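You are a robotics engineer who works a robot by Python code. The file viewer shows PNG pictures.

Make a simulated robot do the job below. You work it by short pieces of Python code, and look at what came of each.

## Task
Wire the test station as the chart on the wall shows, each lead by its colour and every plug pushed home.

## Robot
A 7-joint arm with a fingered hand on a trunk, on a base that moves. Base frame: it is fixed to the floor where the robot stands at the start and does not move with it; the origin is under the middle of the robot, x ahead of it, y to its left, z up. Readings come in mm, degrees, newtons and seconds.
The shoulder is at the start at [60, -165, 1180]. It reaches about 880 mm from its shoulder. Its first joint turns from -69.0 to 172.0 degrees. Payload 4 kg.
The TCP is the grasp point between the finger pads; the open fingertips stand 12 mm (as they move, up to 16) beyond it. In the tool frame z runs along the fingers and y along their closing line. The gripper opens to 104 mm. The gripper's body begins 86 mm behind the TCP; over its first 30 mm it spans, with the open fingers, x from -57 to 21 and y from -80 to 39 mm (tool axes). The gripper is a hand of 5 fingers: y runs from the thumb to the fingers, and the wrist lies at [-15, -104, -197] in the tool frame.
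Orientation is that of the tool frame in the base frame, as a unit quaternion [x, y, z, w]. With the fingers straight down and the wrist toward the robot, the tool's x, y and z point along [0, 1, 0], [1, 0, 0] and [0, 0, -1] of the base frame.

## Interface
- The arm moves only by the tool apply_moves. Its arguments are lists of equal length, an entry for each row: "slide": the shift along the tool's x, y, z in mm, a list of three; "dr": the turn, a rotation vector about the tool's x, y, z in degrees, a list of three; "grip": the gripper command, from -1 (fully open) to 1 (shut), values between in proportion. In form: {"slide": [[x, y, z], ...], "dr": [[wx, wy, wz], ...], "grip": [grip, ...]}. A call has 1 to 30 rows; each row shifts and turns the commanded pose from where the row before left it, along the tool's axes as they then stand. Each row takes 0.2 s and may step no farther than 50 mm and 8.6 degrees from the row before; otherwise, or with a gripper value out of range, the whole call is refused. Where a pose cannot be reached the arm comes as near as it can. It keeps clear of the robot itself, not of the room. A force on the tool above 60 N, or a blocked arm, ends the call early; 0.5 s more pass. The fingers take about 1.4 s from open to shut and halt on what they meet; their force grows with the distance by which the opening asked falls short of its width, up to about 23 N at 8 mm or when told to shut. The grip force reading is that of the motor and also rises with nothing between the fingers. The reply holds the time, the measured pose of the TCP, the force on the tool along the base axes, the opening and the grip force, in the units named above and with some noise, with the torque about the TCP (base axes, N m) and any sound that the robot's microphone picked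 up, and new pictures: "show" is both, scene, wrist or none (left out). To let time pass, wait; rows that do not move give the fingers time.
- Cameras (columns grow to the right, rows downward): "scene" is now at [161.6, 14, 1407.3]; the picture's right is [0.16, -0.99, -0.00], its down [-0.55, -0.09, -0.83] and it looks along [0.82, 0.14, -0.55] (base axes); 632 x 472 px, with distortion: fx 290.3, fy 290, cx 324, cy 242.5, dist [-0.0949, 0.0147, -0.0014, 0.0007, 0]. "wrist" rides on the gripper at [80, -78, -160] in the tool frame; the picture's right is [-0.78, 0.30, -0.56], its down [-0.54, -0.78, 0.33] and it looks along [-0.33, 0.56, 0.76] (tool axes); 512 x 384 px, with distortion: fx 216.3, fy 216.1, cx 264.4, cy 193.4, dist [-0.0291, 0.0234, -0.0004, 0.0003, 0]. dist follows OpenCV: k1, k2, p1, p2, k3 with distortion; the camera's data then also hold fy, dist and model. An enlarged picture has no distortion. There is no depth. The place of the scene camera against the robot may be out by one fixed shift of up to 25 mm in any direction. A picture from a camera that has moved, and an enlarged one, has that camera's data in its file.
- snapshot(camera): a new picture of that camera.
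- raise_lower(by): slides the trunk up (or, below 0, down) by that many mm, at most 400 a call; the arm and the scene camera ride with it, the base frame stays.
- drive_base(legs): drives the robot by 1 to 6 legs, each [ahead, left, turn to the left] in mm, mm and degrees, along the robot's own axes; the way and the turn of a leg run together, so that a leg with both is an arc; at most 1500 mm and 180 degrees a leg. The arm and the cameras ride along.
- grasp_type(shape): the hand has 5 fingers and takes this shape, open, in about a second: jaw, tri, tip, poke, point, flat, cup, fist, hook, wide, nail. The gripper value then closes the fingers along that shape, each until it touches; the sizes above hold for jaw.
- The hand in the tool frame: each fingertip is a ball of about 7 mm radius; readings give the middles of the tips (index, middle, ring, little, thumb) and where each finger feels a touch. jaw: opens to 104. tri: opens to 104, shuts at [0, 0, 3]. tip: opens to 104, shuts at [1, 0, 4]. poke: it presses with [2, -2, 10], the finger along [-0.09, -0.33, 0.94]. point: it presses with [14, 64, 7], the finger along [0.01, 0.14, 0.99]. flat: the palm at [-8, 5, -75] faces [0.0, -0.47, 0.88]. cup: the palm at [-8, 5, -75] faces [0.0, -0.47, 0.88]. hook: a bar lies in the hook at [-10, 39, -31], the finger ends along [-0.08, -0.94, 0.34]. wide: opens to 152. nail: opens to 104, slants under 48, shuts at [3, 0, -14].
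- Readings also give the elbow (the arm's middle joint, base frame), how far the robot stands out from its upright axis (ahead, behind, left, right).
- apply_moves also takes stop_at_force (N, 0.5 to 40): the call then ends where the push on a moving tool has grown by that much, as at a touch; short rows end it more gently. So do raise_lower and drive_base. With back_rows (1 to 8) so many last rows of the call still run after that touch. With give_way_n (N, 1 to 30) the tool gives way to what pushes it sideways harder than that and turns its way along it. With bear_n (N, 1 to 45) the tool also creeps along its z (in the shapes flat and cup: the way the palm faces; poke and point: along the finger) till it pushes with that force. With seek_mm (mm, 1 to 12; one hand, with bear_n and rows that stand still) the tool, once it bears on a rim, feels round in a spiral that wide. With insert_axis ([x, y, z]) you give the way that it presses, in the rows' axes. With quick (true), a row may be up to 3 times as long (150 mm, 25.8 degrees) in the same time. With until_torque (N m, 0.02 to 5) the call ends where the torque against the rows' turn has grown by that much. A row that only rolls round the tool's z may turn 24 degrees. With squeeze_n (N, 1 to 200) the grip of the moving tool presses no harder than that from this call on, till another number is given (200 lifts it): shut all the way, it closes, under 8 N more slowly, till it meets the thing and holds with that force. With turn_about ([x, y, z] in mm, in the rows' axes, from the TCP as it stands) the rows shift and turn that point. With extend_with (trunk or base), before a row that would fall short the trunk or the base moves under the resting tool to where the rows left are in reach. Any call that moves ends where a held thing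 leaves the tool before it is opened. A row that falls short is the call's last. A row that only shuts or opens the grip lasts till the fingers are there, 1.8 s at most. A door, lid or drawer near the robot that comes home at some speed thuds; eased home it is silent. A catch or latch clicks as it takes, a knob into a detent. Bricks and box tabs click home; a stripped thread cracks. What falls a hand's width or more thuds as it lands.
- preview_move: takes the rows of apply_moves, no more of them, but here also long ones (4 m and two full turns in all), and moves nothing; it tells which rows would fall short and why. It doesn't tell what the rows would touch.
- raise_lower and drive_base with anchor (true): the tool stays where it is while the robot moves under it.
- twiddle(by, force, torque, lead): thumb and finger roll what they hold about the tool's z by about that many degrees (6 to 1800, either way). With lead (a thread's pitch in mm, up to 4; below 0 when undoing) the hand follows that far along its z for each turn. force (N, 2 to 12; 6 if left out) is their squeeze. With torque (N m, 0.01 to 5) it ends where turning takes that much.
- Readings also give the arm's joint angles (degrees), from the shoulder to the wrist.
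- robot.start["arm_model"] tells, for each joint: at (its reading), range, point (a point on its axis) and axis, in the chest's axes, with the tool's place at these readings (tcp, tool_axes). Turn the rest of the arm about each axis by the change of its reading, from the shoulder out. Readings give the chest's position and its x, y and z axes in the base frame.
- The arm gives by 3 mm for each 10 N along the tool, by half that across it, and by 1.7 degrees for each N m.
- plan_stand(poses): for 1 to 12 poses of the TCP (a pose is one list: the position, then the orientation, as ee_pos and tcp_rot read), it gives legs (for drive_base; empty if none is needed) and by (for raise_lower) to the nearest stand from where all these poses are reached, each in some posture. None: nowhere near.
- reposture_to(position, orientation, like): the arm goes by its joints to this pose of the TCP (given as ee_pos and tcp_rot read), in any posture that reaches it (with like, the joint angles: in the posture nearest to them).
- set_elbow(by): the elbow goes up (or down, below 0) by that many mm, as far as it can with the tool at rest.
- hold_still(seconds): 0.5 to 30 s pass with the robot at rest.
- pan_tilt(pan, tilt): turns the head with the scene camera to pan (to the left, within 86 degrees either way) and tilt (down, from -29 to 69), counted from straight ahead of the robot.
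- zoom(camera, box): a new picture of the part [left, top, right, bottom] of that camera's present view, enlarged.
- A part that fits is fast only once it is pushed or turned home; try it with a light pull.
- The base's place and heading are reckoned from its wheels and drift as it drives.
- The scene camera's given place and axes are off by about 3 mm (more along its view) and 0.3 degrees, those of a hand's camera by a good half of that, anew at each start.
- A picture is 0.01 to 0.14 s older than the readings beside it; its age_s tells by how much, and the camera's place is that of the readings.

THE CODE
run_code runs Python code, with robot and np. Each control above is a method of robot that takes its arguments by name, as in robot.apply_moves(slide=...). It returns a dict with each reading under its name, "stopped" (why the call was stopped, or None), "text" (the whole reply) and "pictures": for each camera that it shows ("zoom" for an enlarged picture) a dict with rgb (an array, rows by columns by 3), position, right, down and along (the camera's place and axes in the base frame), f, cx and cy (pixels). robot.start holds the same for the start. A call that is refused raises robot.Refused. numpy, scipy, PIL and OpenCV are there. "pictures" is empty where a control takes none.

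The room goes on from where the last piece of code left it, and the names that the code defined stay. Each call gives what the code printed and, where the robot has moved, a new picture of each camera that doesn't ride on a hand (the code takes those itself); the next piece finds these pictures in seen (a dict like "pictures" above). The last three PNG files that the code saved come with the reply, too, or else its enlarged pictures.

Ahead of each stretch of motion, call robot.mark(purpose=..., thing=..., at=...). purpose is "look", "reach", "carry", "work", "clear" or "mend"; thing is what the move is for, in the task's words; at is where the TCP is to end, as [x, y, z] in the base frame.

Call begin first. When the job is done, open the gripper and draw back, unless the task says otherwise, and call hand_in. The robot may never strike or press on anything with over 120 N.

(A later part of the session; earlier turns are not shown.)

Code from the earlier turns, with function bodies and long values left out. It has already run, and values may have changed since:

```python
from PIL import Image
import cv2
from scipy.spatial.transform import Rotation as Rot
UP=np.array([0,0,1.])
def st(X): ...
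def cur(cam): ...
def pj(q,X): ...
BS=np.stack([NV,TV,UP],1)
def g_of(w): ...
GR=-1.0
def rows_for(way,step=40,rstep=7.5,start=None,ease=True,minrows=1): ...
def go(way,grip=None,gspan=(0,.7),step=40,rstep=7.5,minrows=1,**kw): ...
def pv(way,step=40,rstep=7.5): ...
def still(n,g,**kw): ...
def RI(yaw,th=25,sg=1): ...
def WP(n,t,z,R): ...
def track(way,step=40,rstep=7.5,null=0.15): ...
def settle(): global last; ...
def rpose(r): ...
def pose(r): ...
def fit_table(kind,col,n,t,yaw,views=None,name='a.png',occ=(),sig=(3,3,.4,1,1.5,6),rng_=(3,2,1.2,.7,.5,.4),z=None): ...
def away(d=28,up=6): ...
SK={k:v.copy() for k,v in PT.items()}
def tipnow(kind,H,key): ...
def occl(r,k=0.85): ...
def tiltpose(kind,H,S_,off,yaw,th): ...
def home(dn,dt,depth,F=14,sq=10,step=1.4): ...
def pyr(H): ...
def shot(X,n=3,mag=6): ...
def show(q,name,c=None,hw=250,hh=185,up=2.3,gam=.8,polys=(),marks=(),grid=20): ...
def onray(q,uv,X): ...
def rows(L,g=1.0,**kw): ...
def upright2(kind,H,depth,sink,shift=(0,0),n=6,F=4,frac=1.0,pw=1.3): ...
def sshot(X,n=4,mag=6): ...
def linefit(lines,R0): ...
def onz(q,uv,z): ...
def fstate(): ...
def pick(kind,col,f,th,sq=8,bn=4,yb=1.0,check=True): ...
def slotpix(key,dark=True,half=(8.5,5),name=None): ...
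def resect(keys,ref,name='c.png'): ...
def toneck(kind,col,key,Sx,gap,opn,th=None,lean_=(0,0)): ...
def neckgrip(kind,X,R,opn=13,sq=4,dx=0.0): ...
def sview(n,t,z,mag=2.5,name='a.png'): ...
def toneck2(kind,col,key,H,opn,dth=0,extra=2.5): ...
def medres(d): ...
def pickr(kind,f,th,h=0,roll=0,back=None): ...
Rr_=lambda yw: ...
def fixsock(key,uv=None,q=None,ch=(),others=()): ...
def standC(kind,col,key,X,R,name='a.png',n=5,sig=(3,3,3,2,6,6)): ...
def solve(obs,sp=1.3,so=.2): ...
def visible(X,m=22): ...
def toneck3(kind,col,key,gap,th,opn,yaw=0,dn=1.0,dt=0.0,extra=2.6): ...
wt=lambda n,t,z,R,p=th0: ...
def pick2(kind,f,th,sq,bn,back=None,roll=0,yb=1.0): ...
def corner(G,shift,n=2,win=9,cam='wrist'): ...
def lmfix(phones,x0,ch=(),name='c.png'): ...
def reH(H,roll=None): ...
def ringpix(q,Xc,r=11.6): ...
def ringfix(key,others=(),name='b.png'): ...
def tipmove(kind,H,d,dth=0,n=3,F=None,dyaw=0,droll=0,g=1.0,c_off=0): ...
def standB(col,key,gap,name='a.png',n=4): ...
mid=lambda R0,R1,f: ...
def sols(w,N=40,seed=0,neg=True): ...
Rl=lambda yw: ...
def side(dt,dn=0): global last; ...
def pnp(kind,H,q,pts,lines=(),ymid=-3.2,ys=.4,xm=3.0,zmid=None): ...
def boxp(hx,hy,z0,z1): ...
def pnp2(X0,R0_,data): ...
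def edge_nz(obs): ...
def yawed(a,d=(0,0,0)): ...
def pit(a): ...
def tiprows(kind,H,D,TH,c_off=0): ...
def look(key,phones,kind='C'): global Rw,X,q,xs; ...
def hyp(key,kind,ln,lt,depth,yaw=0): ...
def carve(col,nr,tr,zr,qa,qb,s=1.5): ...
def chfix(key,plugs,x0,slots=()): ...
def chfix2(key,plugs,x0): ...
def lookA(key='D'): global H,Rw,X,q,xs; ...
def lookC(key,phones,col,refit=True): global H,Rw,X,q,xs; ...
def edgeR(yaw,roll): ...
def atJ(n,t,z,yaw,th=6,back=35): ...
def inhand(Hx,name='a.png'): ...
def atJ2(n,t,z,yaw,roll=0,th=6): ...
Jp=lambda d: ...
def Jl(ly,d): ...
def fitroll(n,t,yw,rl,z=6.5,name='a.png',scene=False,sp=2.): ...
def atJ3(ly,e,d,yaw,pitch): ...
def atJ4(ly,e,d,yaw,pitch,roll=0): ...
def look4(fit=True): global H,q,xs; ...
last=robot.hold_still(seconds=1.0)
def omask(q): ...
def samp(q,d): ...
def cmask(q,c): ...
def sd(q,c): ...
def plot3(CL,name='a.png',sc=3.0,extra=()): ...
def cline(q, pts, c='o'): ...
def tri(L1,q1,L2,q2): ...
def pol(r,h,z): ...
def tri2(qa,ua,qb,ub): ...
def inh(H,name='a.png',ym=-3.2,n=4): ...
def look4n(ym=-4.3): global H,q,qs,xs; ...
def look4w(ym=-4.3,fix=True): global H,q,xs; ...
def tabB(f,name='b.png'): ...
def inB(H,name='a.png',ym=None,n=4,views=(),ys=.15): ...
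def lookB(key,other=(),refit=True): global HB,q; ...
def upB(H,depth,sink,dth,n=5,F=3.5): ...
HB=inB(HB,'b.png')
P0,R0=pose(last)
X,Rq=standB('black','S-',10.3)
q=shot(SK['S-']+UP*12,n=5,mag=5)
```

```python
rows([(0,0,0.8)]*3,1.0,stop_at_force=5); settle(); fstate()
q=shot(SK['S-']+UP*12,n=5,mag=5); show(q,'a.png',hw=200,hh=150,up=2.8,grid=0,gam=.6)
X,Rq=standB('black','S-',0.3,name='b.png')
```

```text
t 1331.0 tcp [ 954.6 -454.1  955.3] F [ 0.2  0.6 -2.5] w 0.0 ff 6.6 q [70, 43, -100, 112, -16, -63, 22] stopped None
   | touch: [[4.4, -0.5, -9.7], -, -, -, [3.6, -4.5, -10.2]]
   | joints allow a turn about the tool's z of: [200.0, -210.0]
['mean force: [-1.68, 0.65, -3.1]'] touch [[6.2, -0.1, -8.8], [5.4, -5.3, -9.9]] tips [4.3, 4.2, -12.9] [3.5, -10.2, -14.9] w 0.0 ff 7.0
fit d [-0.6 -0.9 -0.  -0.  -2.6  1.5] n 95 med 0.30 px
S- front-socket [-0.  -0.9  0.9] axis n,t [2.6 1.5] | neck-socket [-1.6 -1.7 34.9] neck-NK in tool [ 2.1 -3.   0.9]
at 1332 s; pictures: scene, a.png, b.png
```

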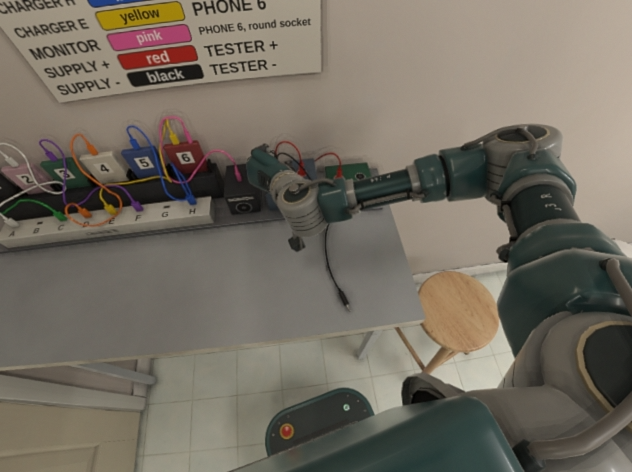

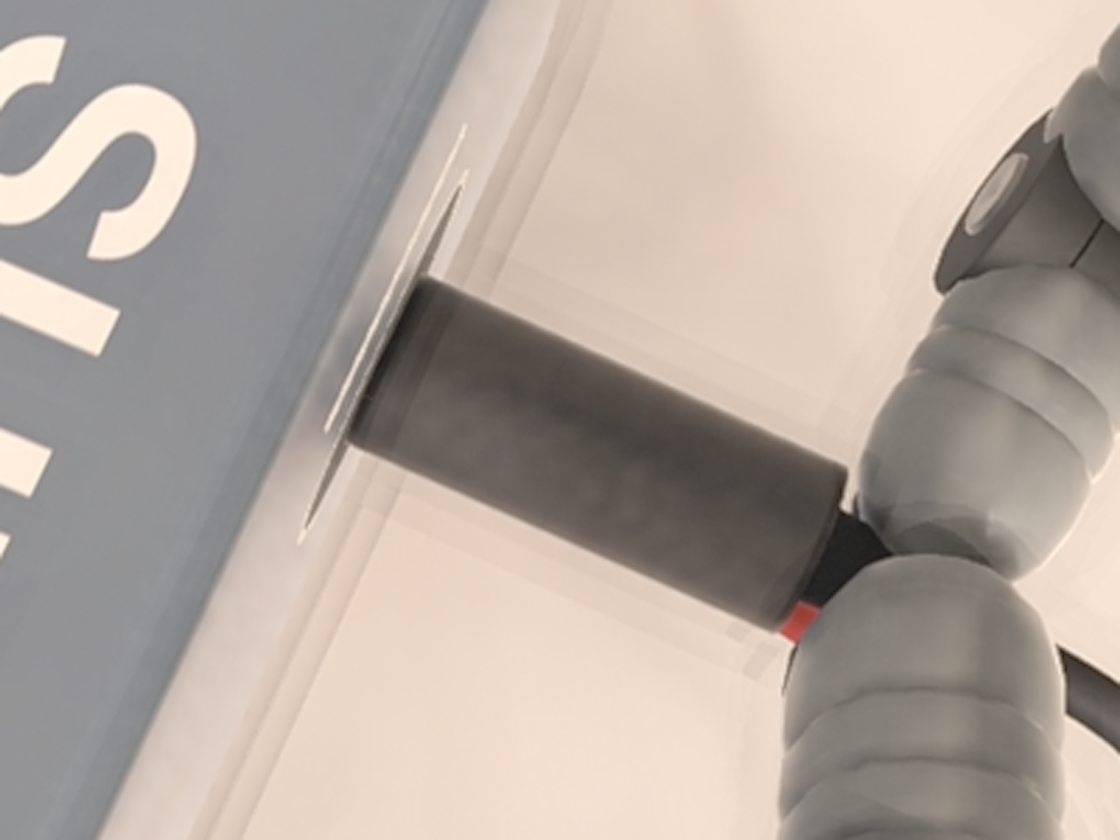

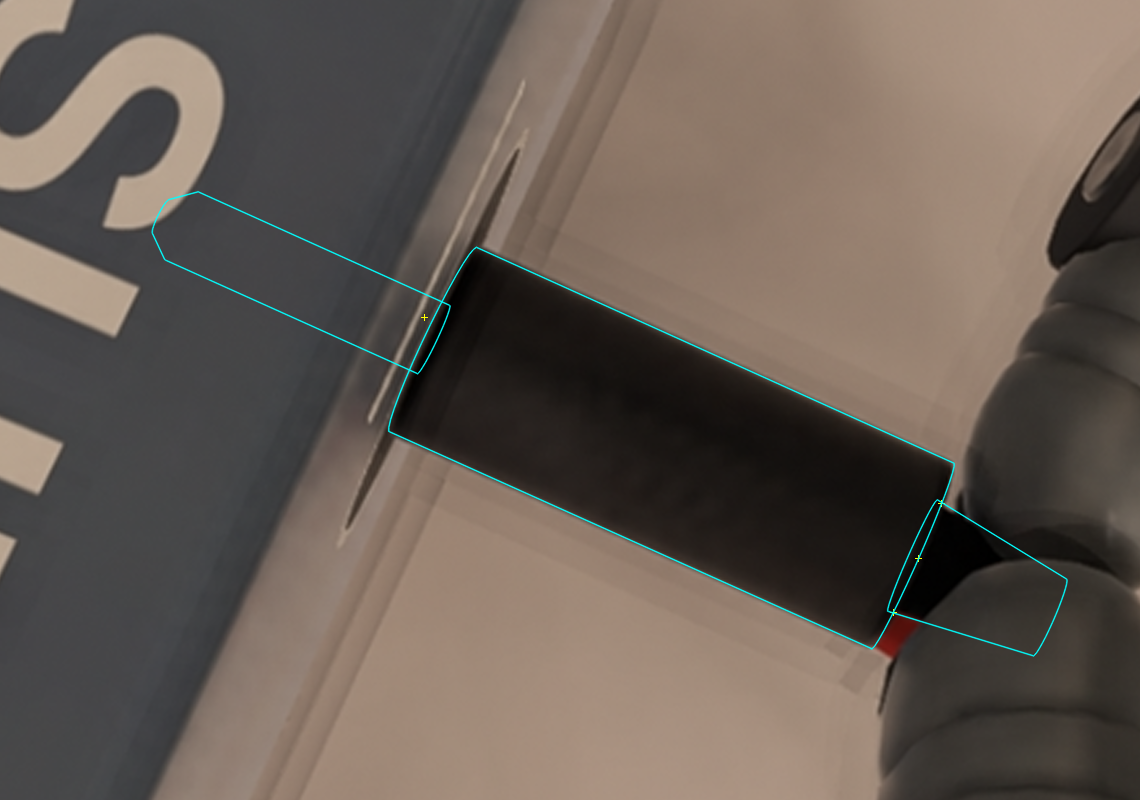

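```python
robot.mark(purpose='clear',thing='black plug in SUPPLY minus',at=away(45,4)[0].tolist())
still(2,g_of(17))
P,R=pose(last)
fR=fit_table('B','black',640,-557,196,name='b.png',rng_=(8,6,4,3,2,1.2,.7,.5,.4),sig=(8,8,.4,1,1.5,8))
sview(700,-540,860,3,'a.png')
```

```text
t 1333.0 tcp [ 955.4 -454.7  956. ] F [ 0.4  0.8 -0.4] w 17.2 ff 0.1 q [70, 43, -100, 112, -15, -63, 22] stopped None
   | mean force: [-0.13, -0.19, -0.95]
   | joints allow a turn about the tool's z of: [200.0, -210.0]
fit d [ 1.2  3.4 -0.1 -0.1 -1.7 -1.5] n 175 med 0.26 px
black B [ 639.8 -560.6  856.5] yaw 194.5 pitch 1.7 roll -0.0
at 1333 s; pictures: scene, b.png, a.png
```

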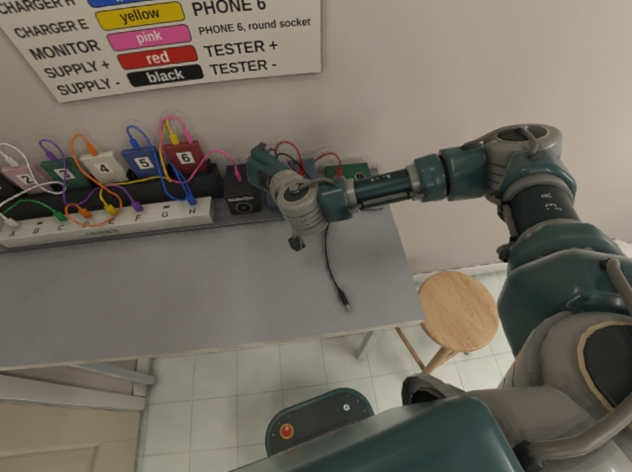

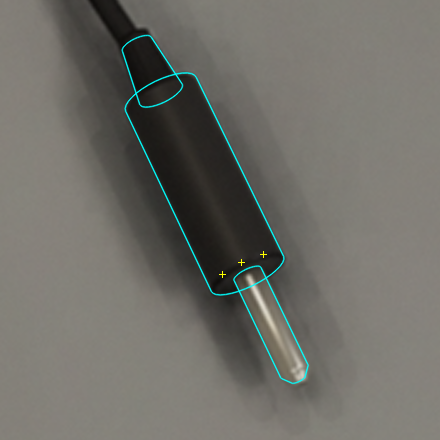

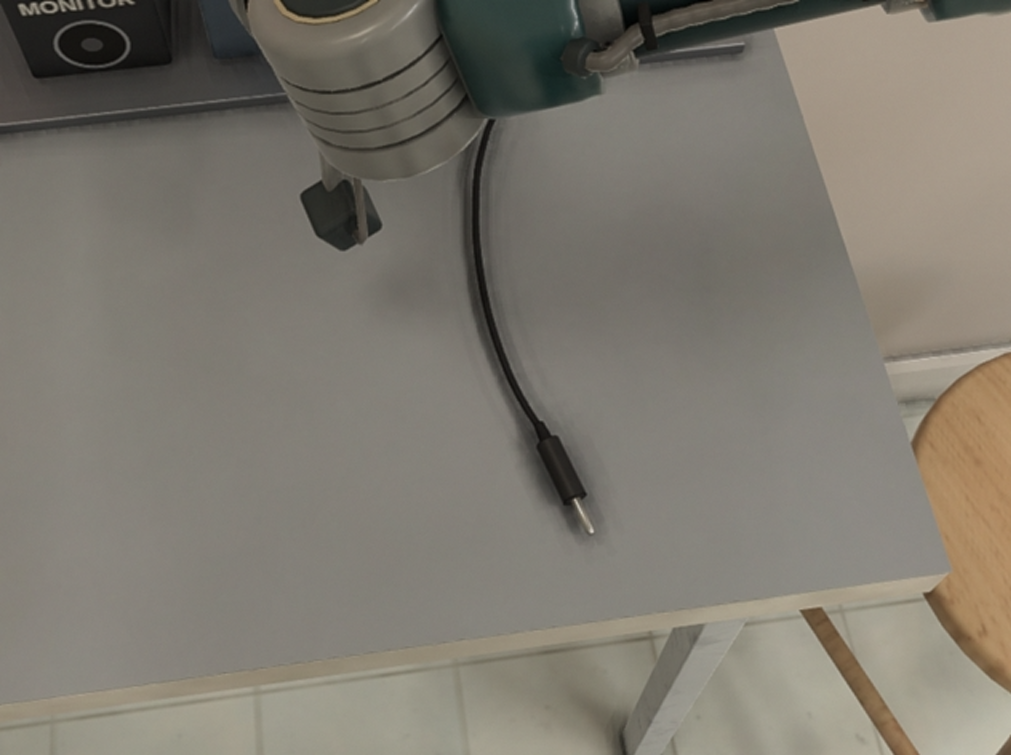

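```python
P,R=pose(last); hv=pickr('B',fR,12,16,0,35.5)
w=[away(35,4),WP(850,-450,985,mid(R,hv[1],.25)),WP(740,-510,950,mid(R,hv[1],.7)),WP(680,-548,900,hv[1]),hv]
pv(w); track(w)
w2=w+[pickr('B',fR,12,0,0,35.5),pickr('B',fR,12,50,0,35.5), WP(840,-640,975,RI(16,52)), tiltpose('B',HB,SK['T-'],(0,0,3),15,30),tiltpose('B',HB,SK['T-'],(0,0,-15),15,20)]
pv(w2); track(w2)
```

```text
14 rows: every row is in reach
fingertips at the last pose, as now bent (base frame): [[793.0, -327.0, 873.0], [819.0, -334.0, 903.0], [835.0, -328.0, 908.0], [846.0, -323.0, 912.0], [811.0, -355.0, 874.0]]
0 [ 955. -455.  956.] [ 67.  43. -97. 111. -15. -62.  20.] e0 0 wr [ 749. -497. 1032.] el [ 700. -801. 1120.]
3 [ 885. -444.  973.] [ 65.  47. -88. 125.   4. -65.   8.] e0 0 wr [ 704. -500. 1092.] el [ 688. -819. 1121.]
6 [ 820. -467.  970.] [ 69.  56. -83. 131.  39. -58.  -3.] e0 0 wr [ 706. -544. 1146.] el [ 666. -862. 1153.]
9 [ 750. -506.  939.] [ 68.  65. -81. 130.  73. -53. -23.] e0 0 wr [ 722. -594. 1142.] el [ 629. -900. 1166.]
12 [ 688. -541.  899.] [ 60.  68. -80. 122. 101. -58. -45.] e0 0 wr [ 750. -629. 1095.] el [ 609. -911. 1153.]
14 [ 673. -550.  860.] [ 53.  67. -79. 118. 103. -58. -51.] e0 0 wr [ 753. -637. 1050.] el [ 605. -909. 1134.]
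28 rows: every row is in reach
fingertips at the last pose, as now bent (base frame): [[1077.0, -339.0, 925.0], [1064.0, -370.0, 947.0], [1063.0, -374.0, 965.0], [1062.0, -376.0, 978.0], [1094.0, -367.0, 926.0]]
0 [ 955. -455.  956.] [ 67.  43. -97. 111. -15. -62.  20.] e0 0 wr [ 749. -497. 1032.] el [ 700. -801. 1120.]
3 [ 888. -443.  971.] [ 65.  46. -88. 124.   2. -66.   9.] e0 0 wr [ 704. -498. 1086.] el [ 689. -817. 1117.]
6 [ 830. -463.  973.] [ 68.  55. -83. 130.  35. -60.  -2.] e0 0 wr [ 705. -537. 1143.] el [ 670. -856. 1148.]
9 [ 764. -498.  946.] [ 68.  64. -81. 131.  66. -53. -18.] e0 0 wr [ 717. -585. 1147.] el [ 635. -894. 1163.]
12 [ 703. -532.  913.] [ 62.  68. -79. 125.  95. -56. -39.] e0 0 wr [ 740. -621. 1115.] el [ 611. -911. 1159.]
15 [ 673. -550.  851.] [ 51.  66. -78. 117. 102. -57. -52.] e0 0 wr [ 753. -637. 1041.] el [ 605. -907. 1129.]
18 [ 697. -564.  928.] [ 53.  76. -70. 128. 101. -55. -53.] e0 0 wr [ 729. -664. 1125.] el [ 570. -938. 1170.]
21 [ 788. -611.  959.] [ 50.  85. -64. 123. 107. -43. -78.] e0 0 wr [ 750. -730. 1145.] el [ 532. -958. 1201.]
24 [ 901. -639.  959.] [  43.   81.  -59.  108.  121.  -30. -112.] e0 0 wr [ 801. -775. 1106.] el [ 544. -951. 1180.]
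27 [ 961. -637.  928.] [  11.   62.  -22.   96.  123.  -29. -143.] e0 0 wr [ 819. -783. 1020.] el [ 530. -916. 1062.]
28 [ 956. -638.  923.] [   4.   54.  -10.   96.  116.  -34. -144.] e0 0 wr [ 809. -785. 1005.] el [ 509. -897. 1022.]
at 1333 s; pictures: scene
```

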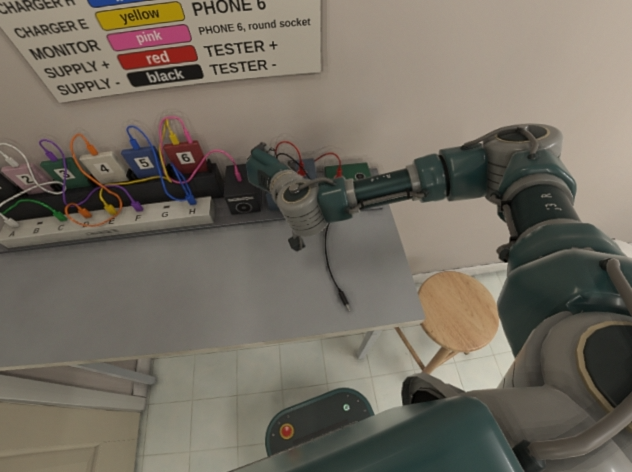

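```python
go(w[:1],step=18)
robot.mark(purpose='reach',thing='black lead, second plug, by its neck',at=pickr('B',fR,12,0,0,35.5)[0].tolist())
go(w[1:],step=32,rstep=7); settle()
fR=fit_table('B','black',*fR,views=['wrist'],occ=occl(last),name='c.png',rng_=(4,3,2,1.2,.8,.7,.5,.4))
sview(860,-540,900,2.2,'a.png')
```

```text
t 1333.9 tcp [ 922.2 -443.1  958.3] F [ 0.  -0.3  0.5] w 17.3 ff 0.0 q [69, 42, -101, 117, -16, -69, 22] stopped None
   | joints allow a turn about the tool's z of: [200.0, -200.0]
   rows 2 err [ 0.   0.7 -1.7] [ 0.1 -0.   0.2]
t 1337.1 tcp [ 672.7 -549.5  861.4] F [-1.   0.8 -0.6] w 17.3 ff 0.0 q [77, 66, -108, 118, 111, -48, -54] stopped None
   | joints allow a turn about the tool's z of: [170.0, -160.0]
   rows 14 err [-0.3  0.2  1.5] [0.2 0.1 0.2]
fit d [-0.8  1.7 -1.   0.5  1.1 -0.3] n 175 med 0.48 px
black B [ 641.  -562.1  855.7] yaw 194.2 pitch -1.1 roll 0.5
at 1338 s; pictures: scene, c.png, a.png
```

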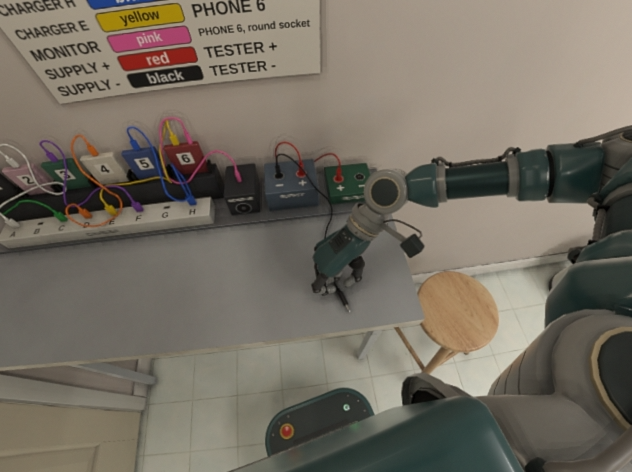

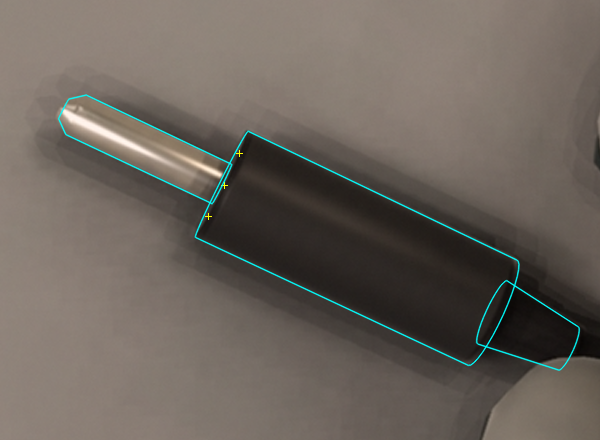

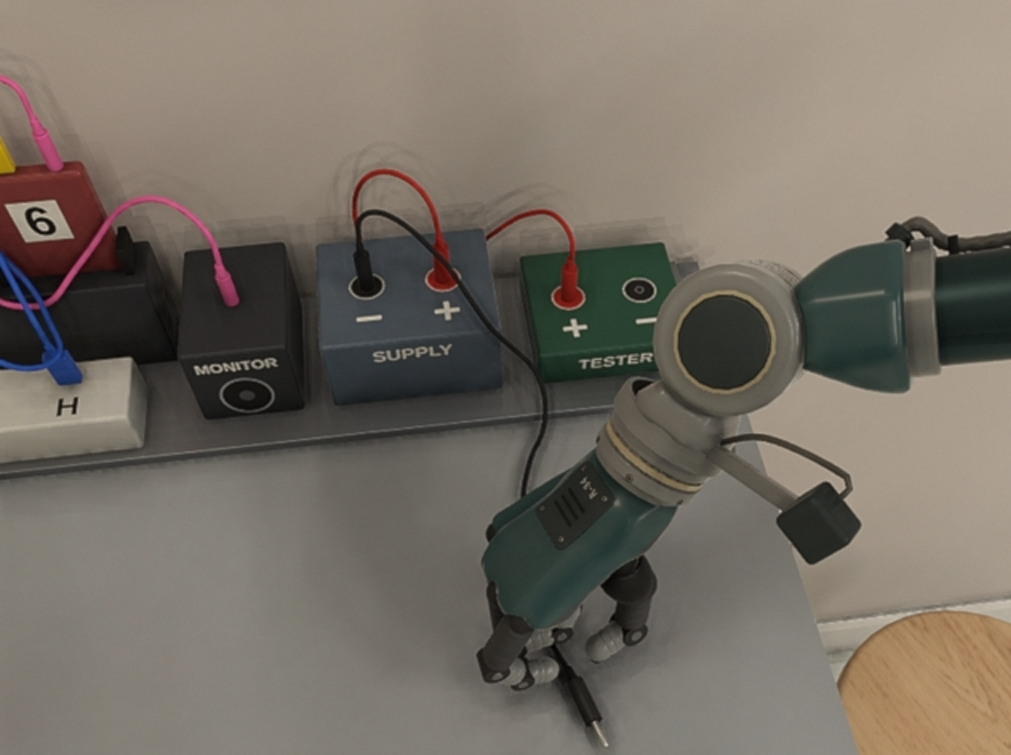

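```python
w=pickr('B',fR,12,4,0,35.3); w=(w[0]+w[1][:,1]*1.4,w[1])
go([w],step=12)
rows([(0,0,-1.4)]*7,g=GR,stop_at_force=2.2); settle(); fstate()
X,Rp=tabB(fR)
```

```text
t 1338.1 tcp [ 673.9 -550.3  849.3] F [-0.1  0.2  0.3] w 17.3 ff 0.0 q [75, 65, -108, 117, 110, -47, -54] stopped None
   | joints allow a turn about the tool's z of: [170.0, -160.0]
   rows 1 err [ 0.2 -0.3  1.4] [-0.3  0.1 -0.1]
t 1339.9 tcp [ 674.1 -549.4  843. ] F [ 0.1 -0.9  1.4] w 17.3 ff 0.1 q [75, 65, -108, 116, 109, -46, -54] stopped stopped in row 6: the force on the tool changed by as much as was asked; the commanded pose now lies on the row's line, as far along as the tool got
   | touch: [-, -, -, -, [-1.3, -13.8, -6.7]]
   | joints allow a turn about the tool's z of: [170.0, -160.0]
   | stopped in row 6: the force on the tool changed by as much as was asked; the commanded pose now lies on the row's line, as far along as the tool got
['mean force: [0.17, -0.82, 2.09]'] touch [[-2.0, -13.5, -7.2]] tips [2.6, 16.3, -14.2] [1.9, -17.5, -14.8] w 17.3 ff 0.1
fit d [-0.2 -0.5 -0.5  0.   0.6  0.3] n 179 med 0.32 px
shoulder in tool [  9.9  -3.6 -11.6] axis [55.9 -0.4 12.6] pin [ 675.3 -551.3  857.6]
at 1340 s; pictures: scene, b.png
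```

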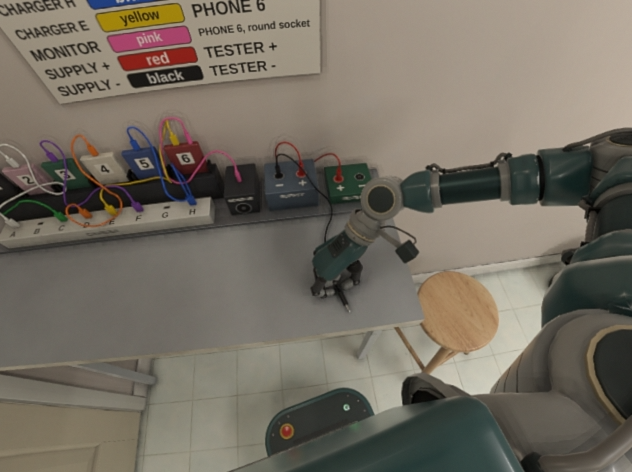

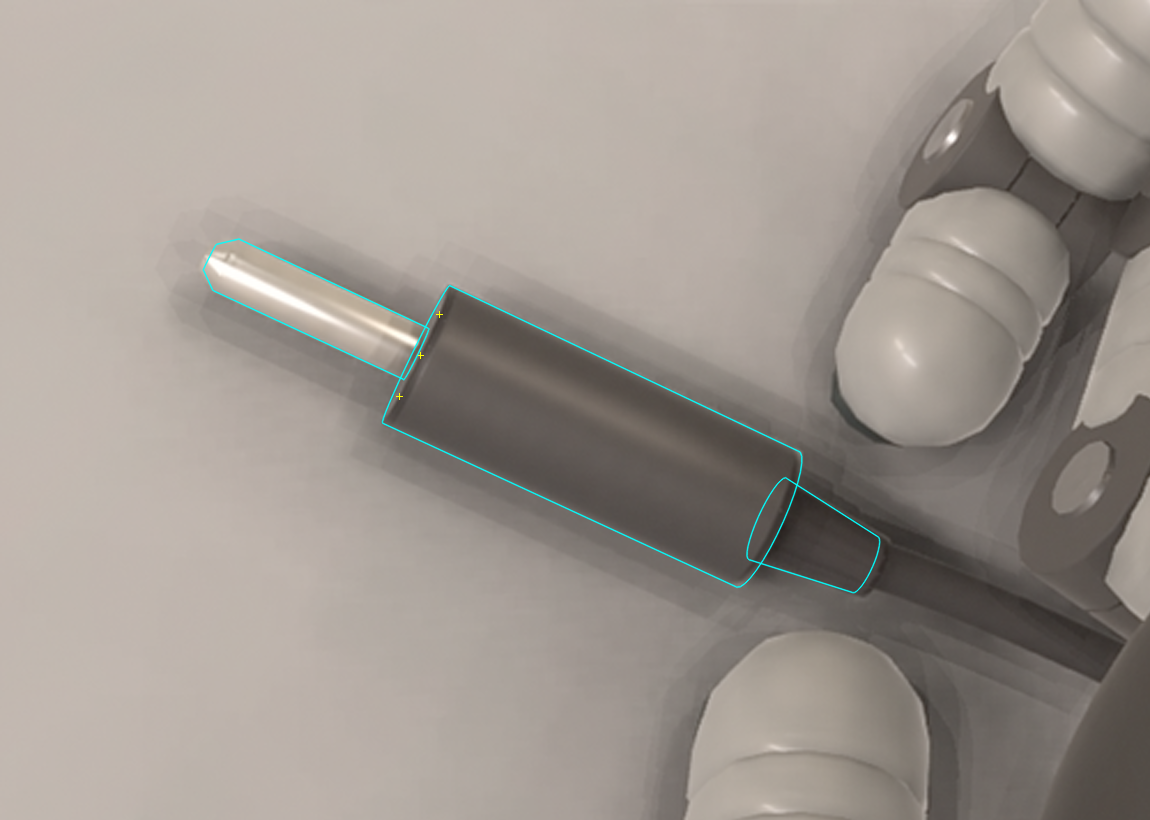

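```python
P,R=pose(last); Rr=rpose(last)[1]
still(3,1.0,squeeze_n=6,bear_n=2.6,insert_axis=(Rr.T@-UP).tolist()); fstate()
a=R.T@Rp[:,0]; HB=(np.array([9.7,-4.6,-10.6])+a*27.8,Rot.from_rotvec(np.cross([1,0,0],a)).as_matrix())
robot.mark(purpose='carry',thing='black plug to TESTER minus',at=tiltpose('B',HB,SK['T-'],(0,0,3),12,26)[0].tolist())
if last.get('touch') and sum(t is not None for t in last['touch'])>=2:
    rows([(0,0,2),(0,0,5),(0,0,9)],1.0); settle(); fstate()
HB=inB(HB,'b.png',ym=-4.5)
```

```text
t 1341.5 tcp [ 673.9 -549.1  843.2] F [ 0.  -0.6  1.3] w 0.8 ff 5.8 q [75, 65, -108, 116, 110, -46, -54] stopped None
   | mean force: [0.22, -0.01, 1.83]
   | touch: [[2.7, 2.6, -11.1], -, -, -, [1.8, -4.4, -9.8]]
   | joints allow a turn about the tool's z of: [170.0, -160.0]
['mean force: [0.22, -0.01, 1.83]'] touch [[2.7, 2.6, -11.1], [1.8, -4.4, -9.8]] tips [3.8, 5.9, -13.2] [2.5, -10.3, -14.4] w 0.8 ff 5.8
t 1342.9 tcp [ 674.3 -549.4  857.9] F [-0.4 -0.8 -0.2] w 0.0 ff 2.7 q [76, 66, -107, 118, 110, -48, -53] stopped None
   | touch: [[3.8, 0.1, -10.5], -, -, -, [3.3, -5.3, -12.3]]
   | joints allow a turn about the tool's z of: [170.0, -160.0]
['mean force: [0.54, -0.13, -0.27]'] touch [[4.5, 0.6, -10.9], [3.5, -4.9, -11.9]] tips [4.2, 5.5, -12.8] [2.5, -10.3, -14.4] w 0.0 ff 2.7
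fit d [-0.5 -3.4  3.5 -0.  -3.5 -5.7] n 138 med 0.42 px
ym -4.5 front [35.5 -8.1 -1.1] shoulder [ 8.9 -5.2 -8.9] at pinch [  3.   -4.5 -10.6] tip [50.5 -9.8  3.2] pyr [16.2 -6.1 -0.2]
at 1343 s; pictures: scene, b.png
```

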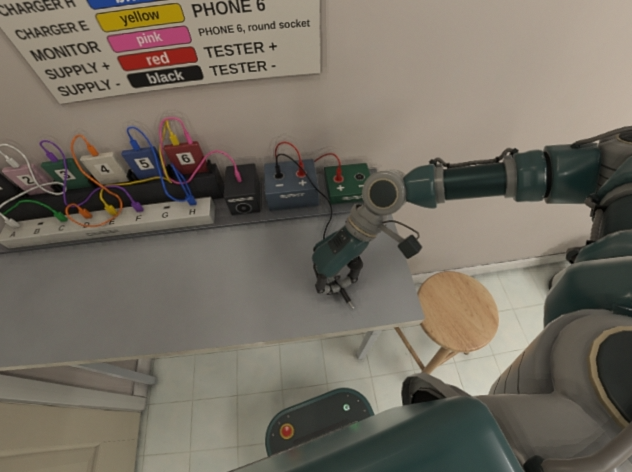

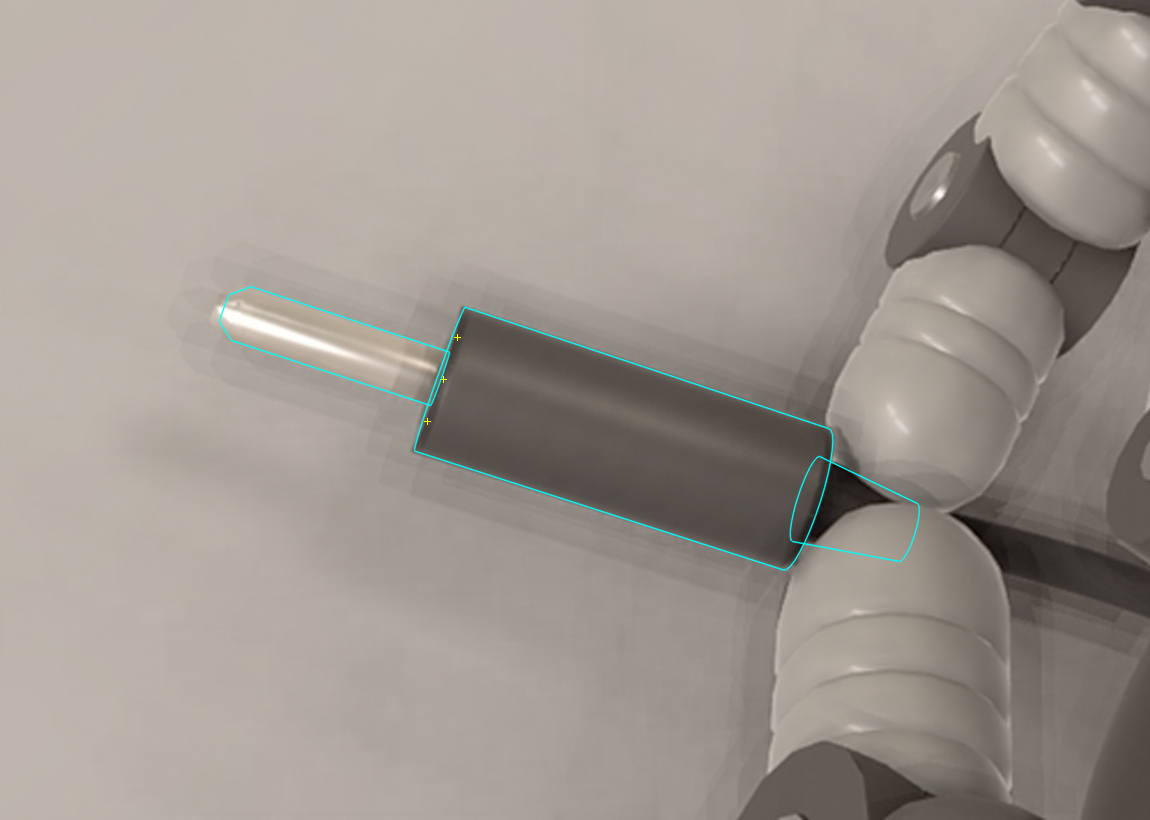

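```python
w=[WP(700,-580,915,RI(16,88)),WP(790,-645,965,RI(18,60)),tiltpose('B',HB,SK['T-'],(-32,-10,30),18,34)]
pv(w); track(w)
go(w,step=28,rstep=6,squeeze_n=6.3); settle(); fstate()
HB=inB(HB,'b.png',ym=-4.5)
sview(900,-600,930,2.8,'a.png')
Image.fromarray(cv2.resize(np.asarray(cur('wrist')['rgb']),None,fx=2.2,fy=2.2,interpolation=cv2.INTER_CUBIC)).save('c.png')
```

```text
10 rows: every row is in reach
fingertips at the last pose, as now bent (base frame): [[1059.0, -357.0, 969.0], [1041.0, -379.0, 1002.0], [1046.0, -379.0, 1019.0], [1047.0, -380.0, 1032.0], [1068.0, -370.0, 971.0]]
0 [ 674. -549.  858.] [  71.   66. -101.  117.  109.  -50.  -53.] e0 0 wr [ 754. -636. 1048.] el [ 625. -903. 1171.]
3 [ 717. -590.  914.] [ 66.  80. -87. 125. 105. -49. -65.] e0 0 wr [ 736. -693. 1111.] el [ 558. -946. 1195.]
6 [ 801. -641.  954.] [ 62.  90. -79. 119. 118. -38. -97.] e0 0 wr [ 750. -767. 1131.] el [ 512. -964. 1218.]
9 [ 911. -643.  964.] [  50.   82.  -69.  105.  137.  -27. -132.] e0 0 wr [ 803. -788. 1096.] el [ 544. -952. 1189.]
10 [ 931. -639.  964.] [  43.   79.  -60.  102.  138.  -27. -136.] e0 0 wr [ 816. -787. 1087.] el [ 551. -946. 1171.]
t 1346.5 tcp [ 928.8 -639.4  963.5] F [-0.1  0.2  0. ] w 0.0 ff 2.8 q [69, 81, -91, 103, 150, -22, -146] stopped None
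   | touch: [[3.5, -0.5, -11.6], -, -, -, [2.6, -5.4, -11.5]]
   | joints allow a turn about the tool's z of: [10.0, -200.0]
   rows 12 err [-2.4  0.  -0.8] [ 0.3 -0.2 -0.2]
['mean force: [0.21, 0.0, -0.11]'] touch [[4.4, 1.0, -10.6], [3.2, -5.4, -12.7]] tips [4.2, 5.5, -12.8] [2.5, -10.3, -14.4] w 0.0 ff 3.3
fit d [ 0.2 -1.7 -4.2 -0.   5.7 -2.6] n 156 med 0.33 px
ym -4.5 front [36.7 -9.9 -5.2] shoulder [  9.6  -5.7 -10.1] at pinch [  3.   -4.7 -11.4] tip [ 51.9 -12.2  -2.4] pyr [10.4 -8.7  0.5]
at 1347 s; pictures: scene, b.png, a.png, c.png
```

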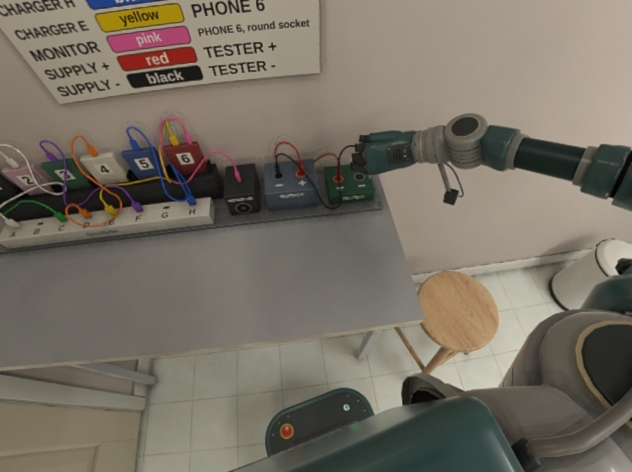

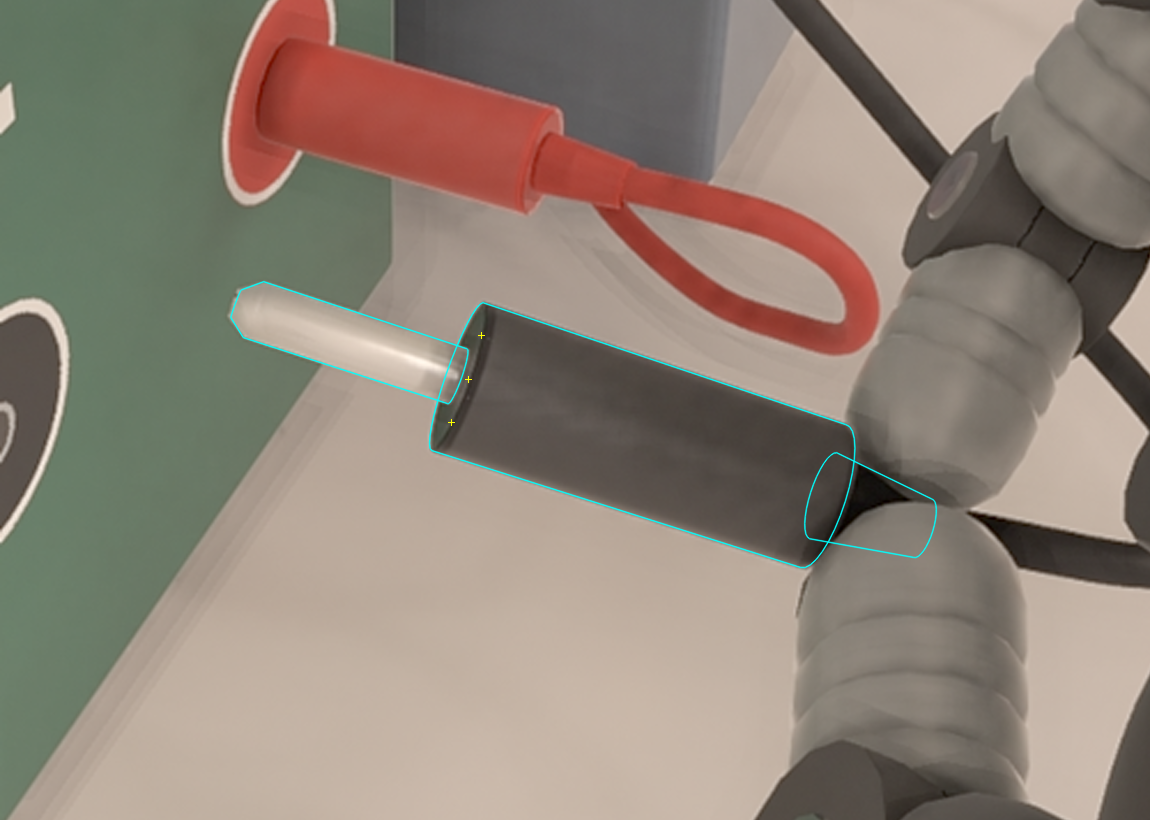

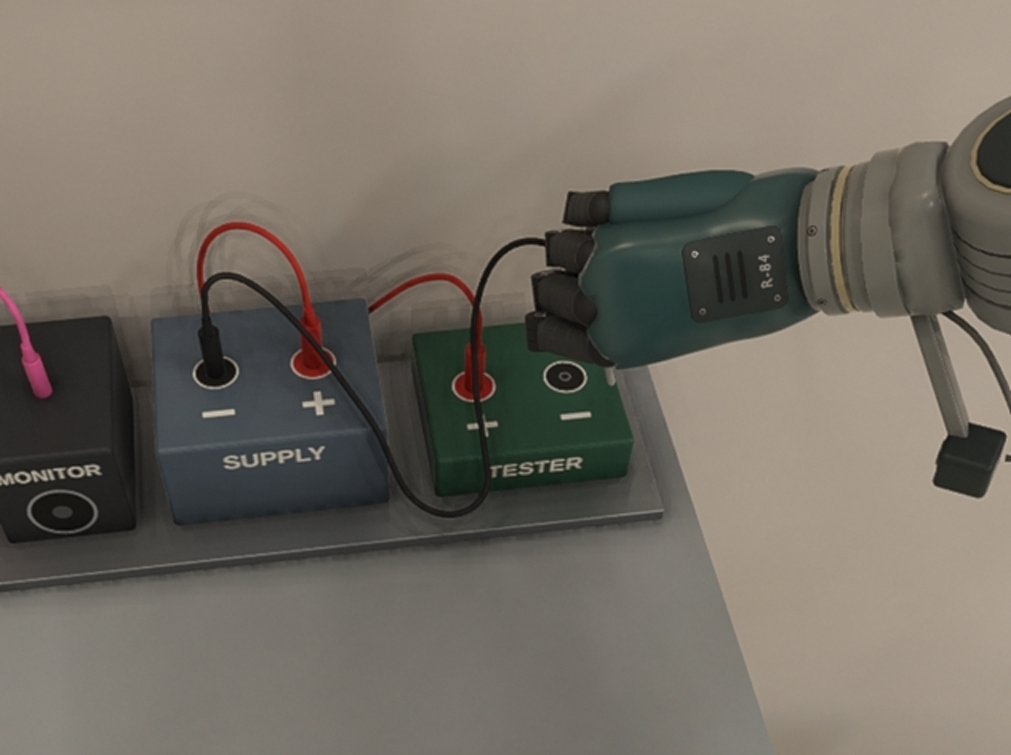

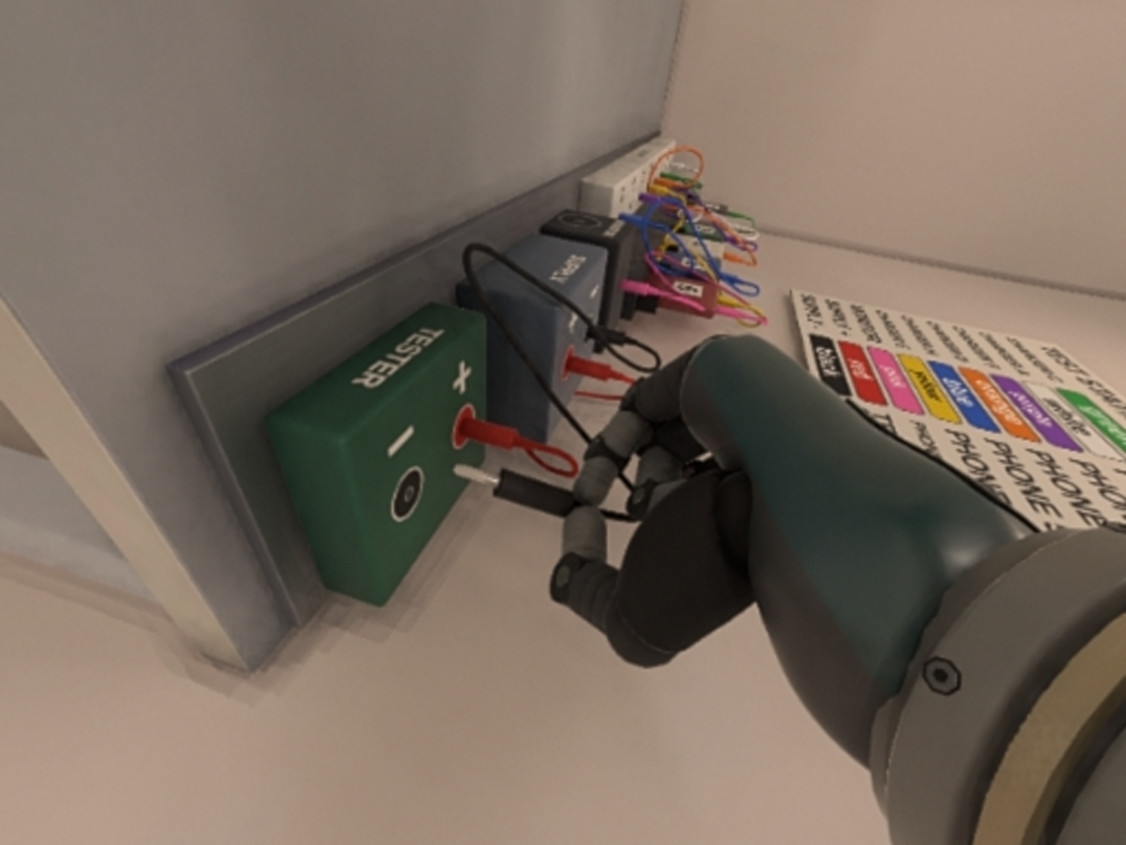

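```python
P0,R0=pose(last); tip=P0+R0@(HB[0]+HB[1][:,0]*15.7)
qs=sshot((tip+SK['T-'])/2,5,6); u,Xr,r,e=ringpix(qs,SK['T-']); print('scene ring',st(Xr),r,e)
show(qs,'a.png',c=pj(qs,(tip+SK['T-'])/2),hw=100,hh=75,up=5.5,grid=20,marks=[tip,SK['T-']])
o=ringfix('T-',('T+',)); tipnow('B',HB,'T-')
w=[tiltpose('B',HB,SK['T-'],(-8,-3,11),18,30),tiltpose('B',HB,SK['T-'],(0,0,3.5),18,27)]
Rf=RI(18,19); w2=w+[(SK['T-']+UP*44-Rf@np.array([3,-4.6,-11.6]),Rf),(SK['T-']+UP*30-Rf@np.array([3,-4.6,-11.6]),Rf)]
pv(w2,step=10,rstep=3); track(w2,step=10,rstep=3)
```

```text
scene ring [ 941.8 -646.6  890.6] 11.50169843390578 0.023931452229150274
T- on z [-0.6 -2.   0. ] by radius [ 1.7 -0.1 -1.4] r 11.31 e 0.02
T+ on z [-0.4 -1.6  0. ] by radius [ 0.3 -0.8 -0.4] r 11.43 e 0.02
tip-socket [-37.6 -14.5  30.2] axis [-18.8 -15.1]
9 rows: every row is in reach
fingertips at the last pose, as now bent (base frame): [[1079.0, -350.0, 922.0], [1055.0, -376.0, 948.0], [1056.0, -379.0, 965.0], [1055.0, -381.0, 978.0], [1087.0, -364.0, 925.0]]
0 [ 930. -640.  963.] [  59.   80.  -79.  102.  146.  -24. -143.] e0 0 wr [ 814. -787. 1085.] el [ 556. -948. 1187.]
3 [ 953. -631.  949.] [  32.   72.  -47.   97.  132.  -28. -138.] e0 0 wr [ 831. -780. 1062.] el [ 558. -935. 1131.]
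6 [ 955. -635.  936.] [   7.   57.  -13.   96.  117.  -37. -142.] e0 0 wr [ 819. -789. 1024.] el [ 520. -904. 1038.]
9 [ 952. -639.  920.] [   3.   41.    3.   94.  103.  -49. -144.] e0 0 wr [ 811. -794.  998.] el [ 497. -850.  970.]
at 1347 s; pictures: scene, a.png, b.png
```

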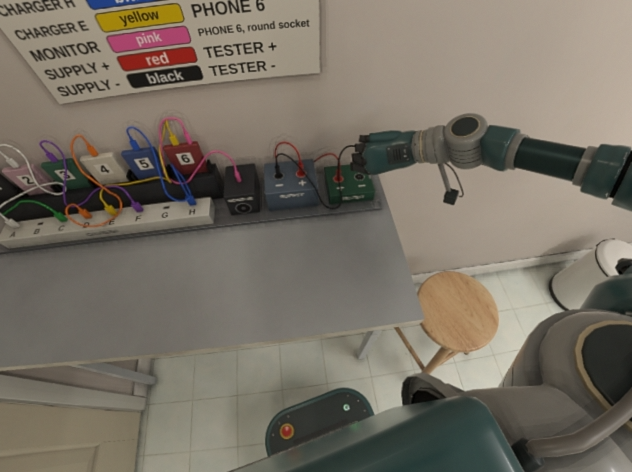

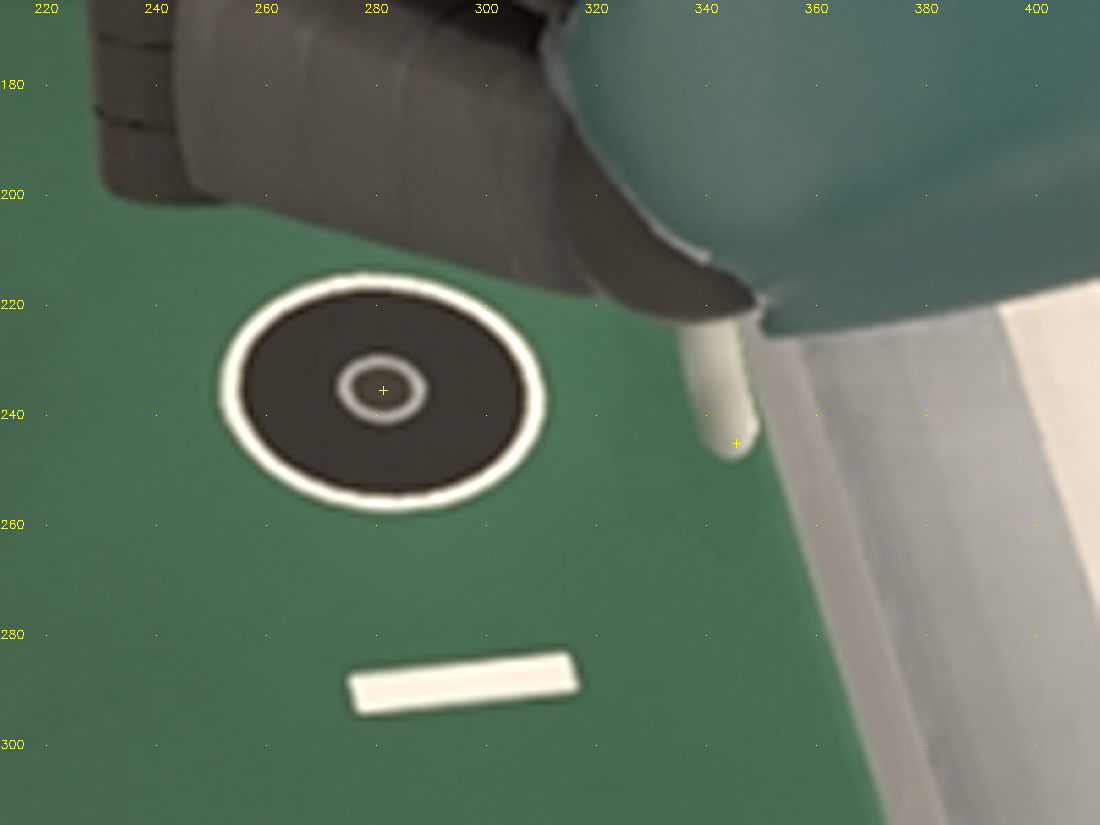

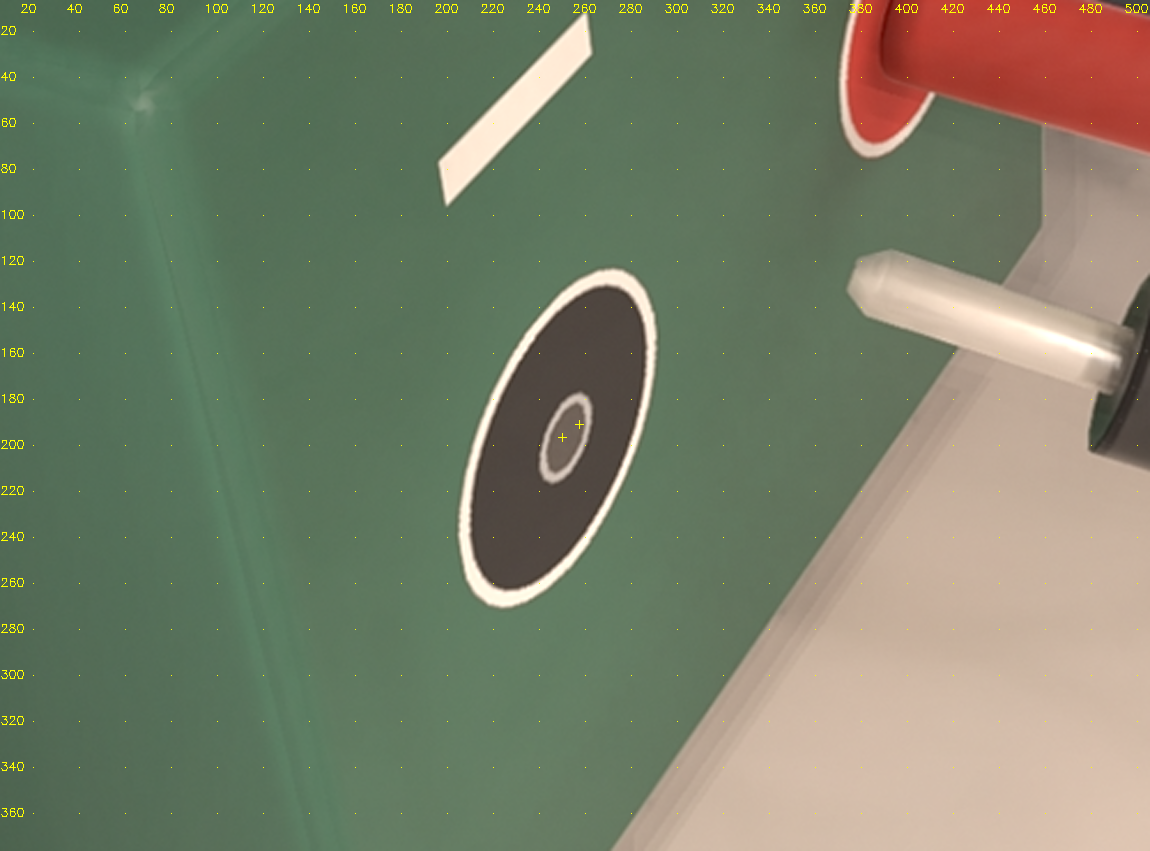

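```python
def tp2(H,S_,off,yaw,th,rz):
    Rh=RI(yaw,th)@Rot.from_euler('z',rz,degrees=True).as_matrix(); tipT=H[0]+H[1][:,0]*15.7; return (S_+BS@np.array(off,float)-Rh@tipT,Rh)
w=[tp2(HB,SK['T-'],(-10,-4,12),18,32,4),tp2(HB,SK['T-'],(0,0,3.8),18,30,7)]
print((BS.T@w[-1][1]@HB[1][:,0])*57.3, st(w[-1][0]+w[-1][1]@np.array([80,-78,-160])))
Rf=RI(18,21)@Rot.from_euler('z',5,degrees=True).as_matrix(); w2=w+[(SK['T-']+UP*44-Rf@np.array([3,-4.6,-11.6]),Rf),(SK['T-']+UP*30-Rf@np.array([3,-4.6,-11.6]),Rf)]
print(st(w2[-1][0]+Rf@np.array([80,-78,-160])))
pv(w2,step=10,rstep=3)
S_,D_,_,_=rows_for(w2,10,3); r=robot.preview_move(slide=S_.tolist(),dr=D_.tolist(),grip=[1.0]*len(S_))
if 'every row is in reach' in r['text']:
    go(w,step=14,rstep=4); settle(); fstate(); lookB('T-',('T+',))
    P0,R0=pose(last); tip=P0+R0@(HB[0]+HB[1][:,0]*15.7)
    qs=sshot(SK['T-'],5,6); show(qs,'c.png',c=pj(qs,SK['T-']),hw=60,hh=45,up=9,grid=10,marks=[tip,SK['T-']])
```

```text
[-17.8  -7.7 -53.9] [ 814.2 -753.2  942.1]
[ 802.4 -761.9  896.2]
10 rows: every row is in reach
fingertips at the last pose, as now bent (base frame): [[1079.0, -350.0, 923.0], [1057.0, -376.0, 949.0], [1058.0, -381.0, 967.0], [1058.0, -383.0, 979.0], [1087.0, -364.0, 925.0]]
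t 1348.8 tcp [ 967.3 -631.7  942.2] F [-0.5  0.   0.3] w 0.0 ff 3.1 q [51, 74, -74, 94, 164, -23, -161] stopped None
   | touch: [[3.7, -0.2, -11.7], -, -, -, [2.6, -5.6, -11.4]]
   | joints allow a turn about the tool's z of: [140.0, -220.0]
   rows 4 err [-0.1  0.6  3. ] [-0.2  0.   0.4]
['mean force: [0.07, 0.11, -0.29]'] touch [[4.8, 0.0, -11.8], [3.3, -5.1, -12.9]] tips [4.9, 5.3, -12.4] [2.5, -10.3, -14.4] w 0.0 ff 2.9
T- on z [2.5 1.3 0. ] by radius [1.2 0.1 0.6] r 11.60 e 0.02
T+ on z [3.5 4.  0. ] by radius [-0.1 -0.6  1.5] r 11.81 e 0.03
fit d [-0.1 -0.3  0.7 -0.  -1.1 -0.6] n 158 med 0.31 px
ym -4.4 front [ 36.4 -10.2  -4.5] shoulder [ 9.5 -5.7 -9.9] at pinch [  3.   -4.6 -11.3] tip [ 51.6 -12.7  -1.4] pyr [11.5 -9.3  0.3]
tip-socket [-0.7 -0.6  6.4] axis [-16.7  -8.3]
at 1349 s; pictures: scene, b.png, a.png, c.png
```

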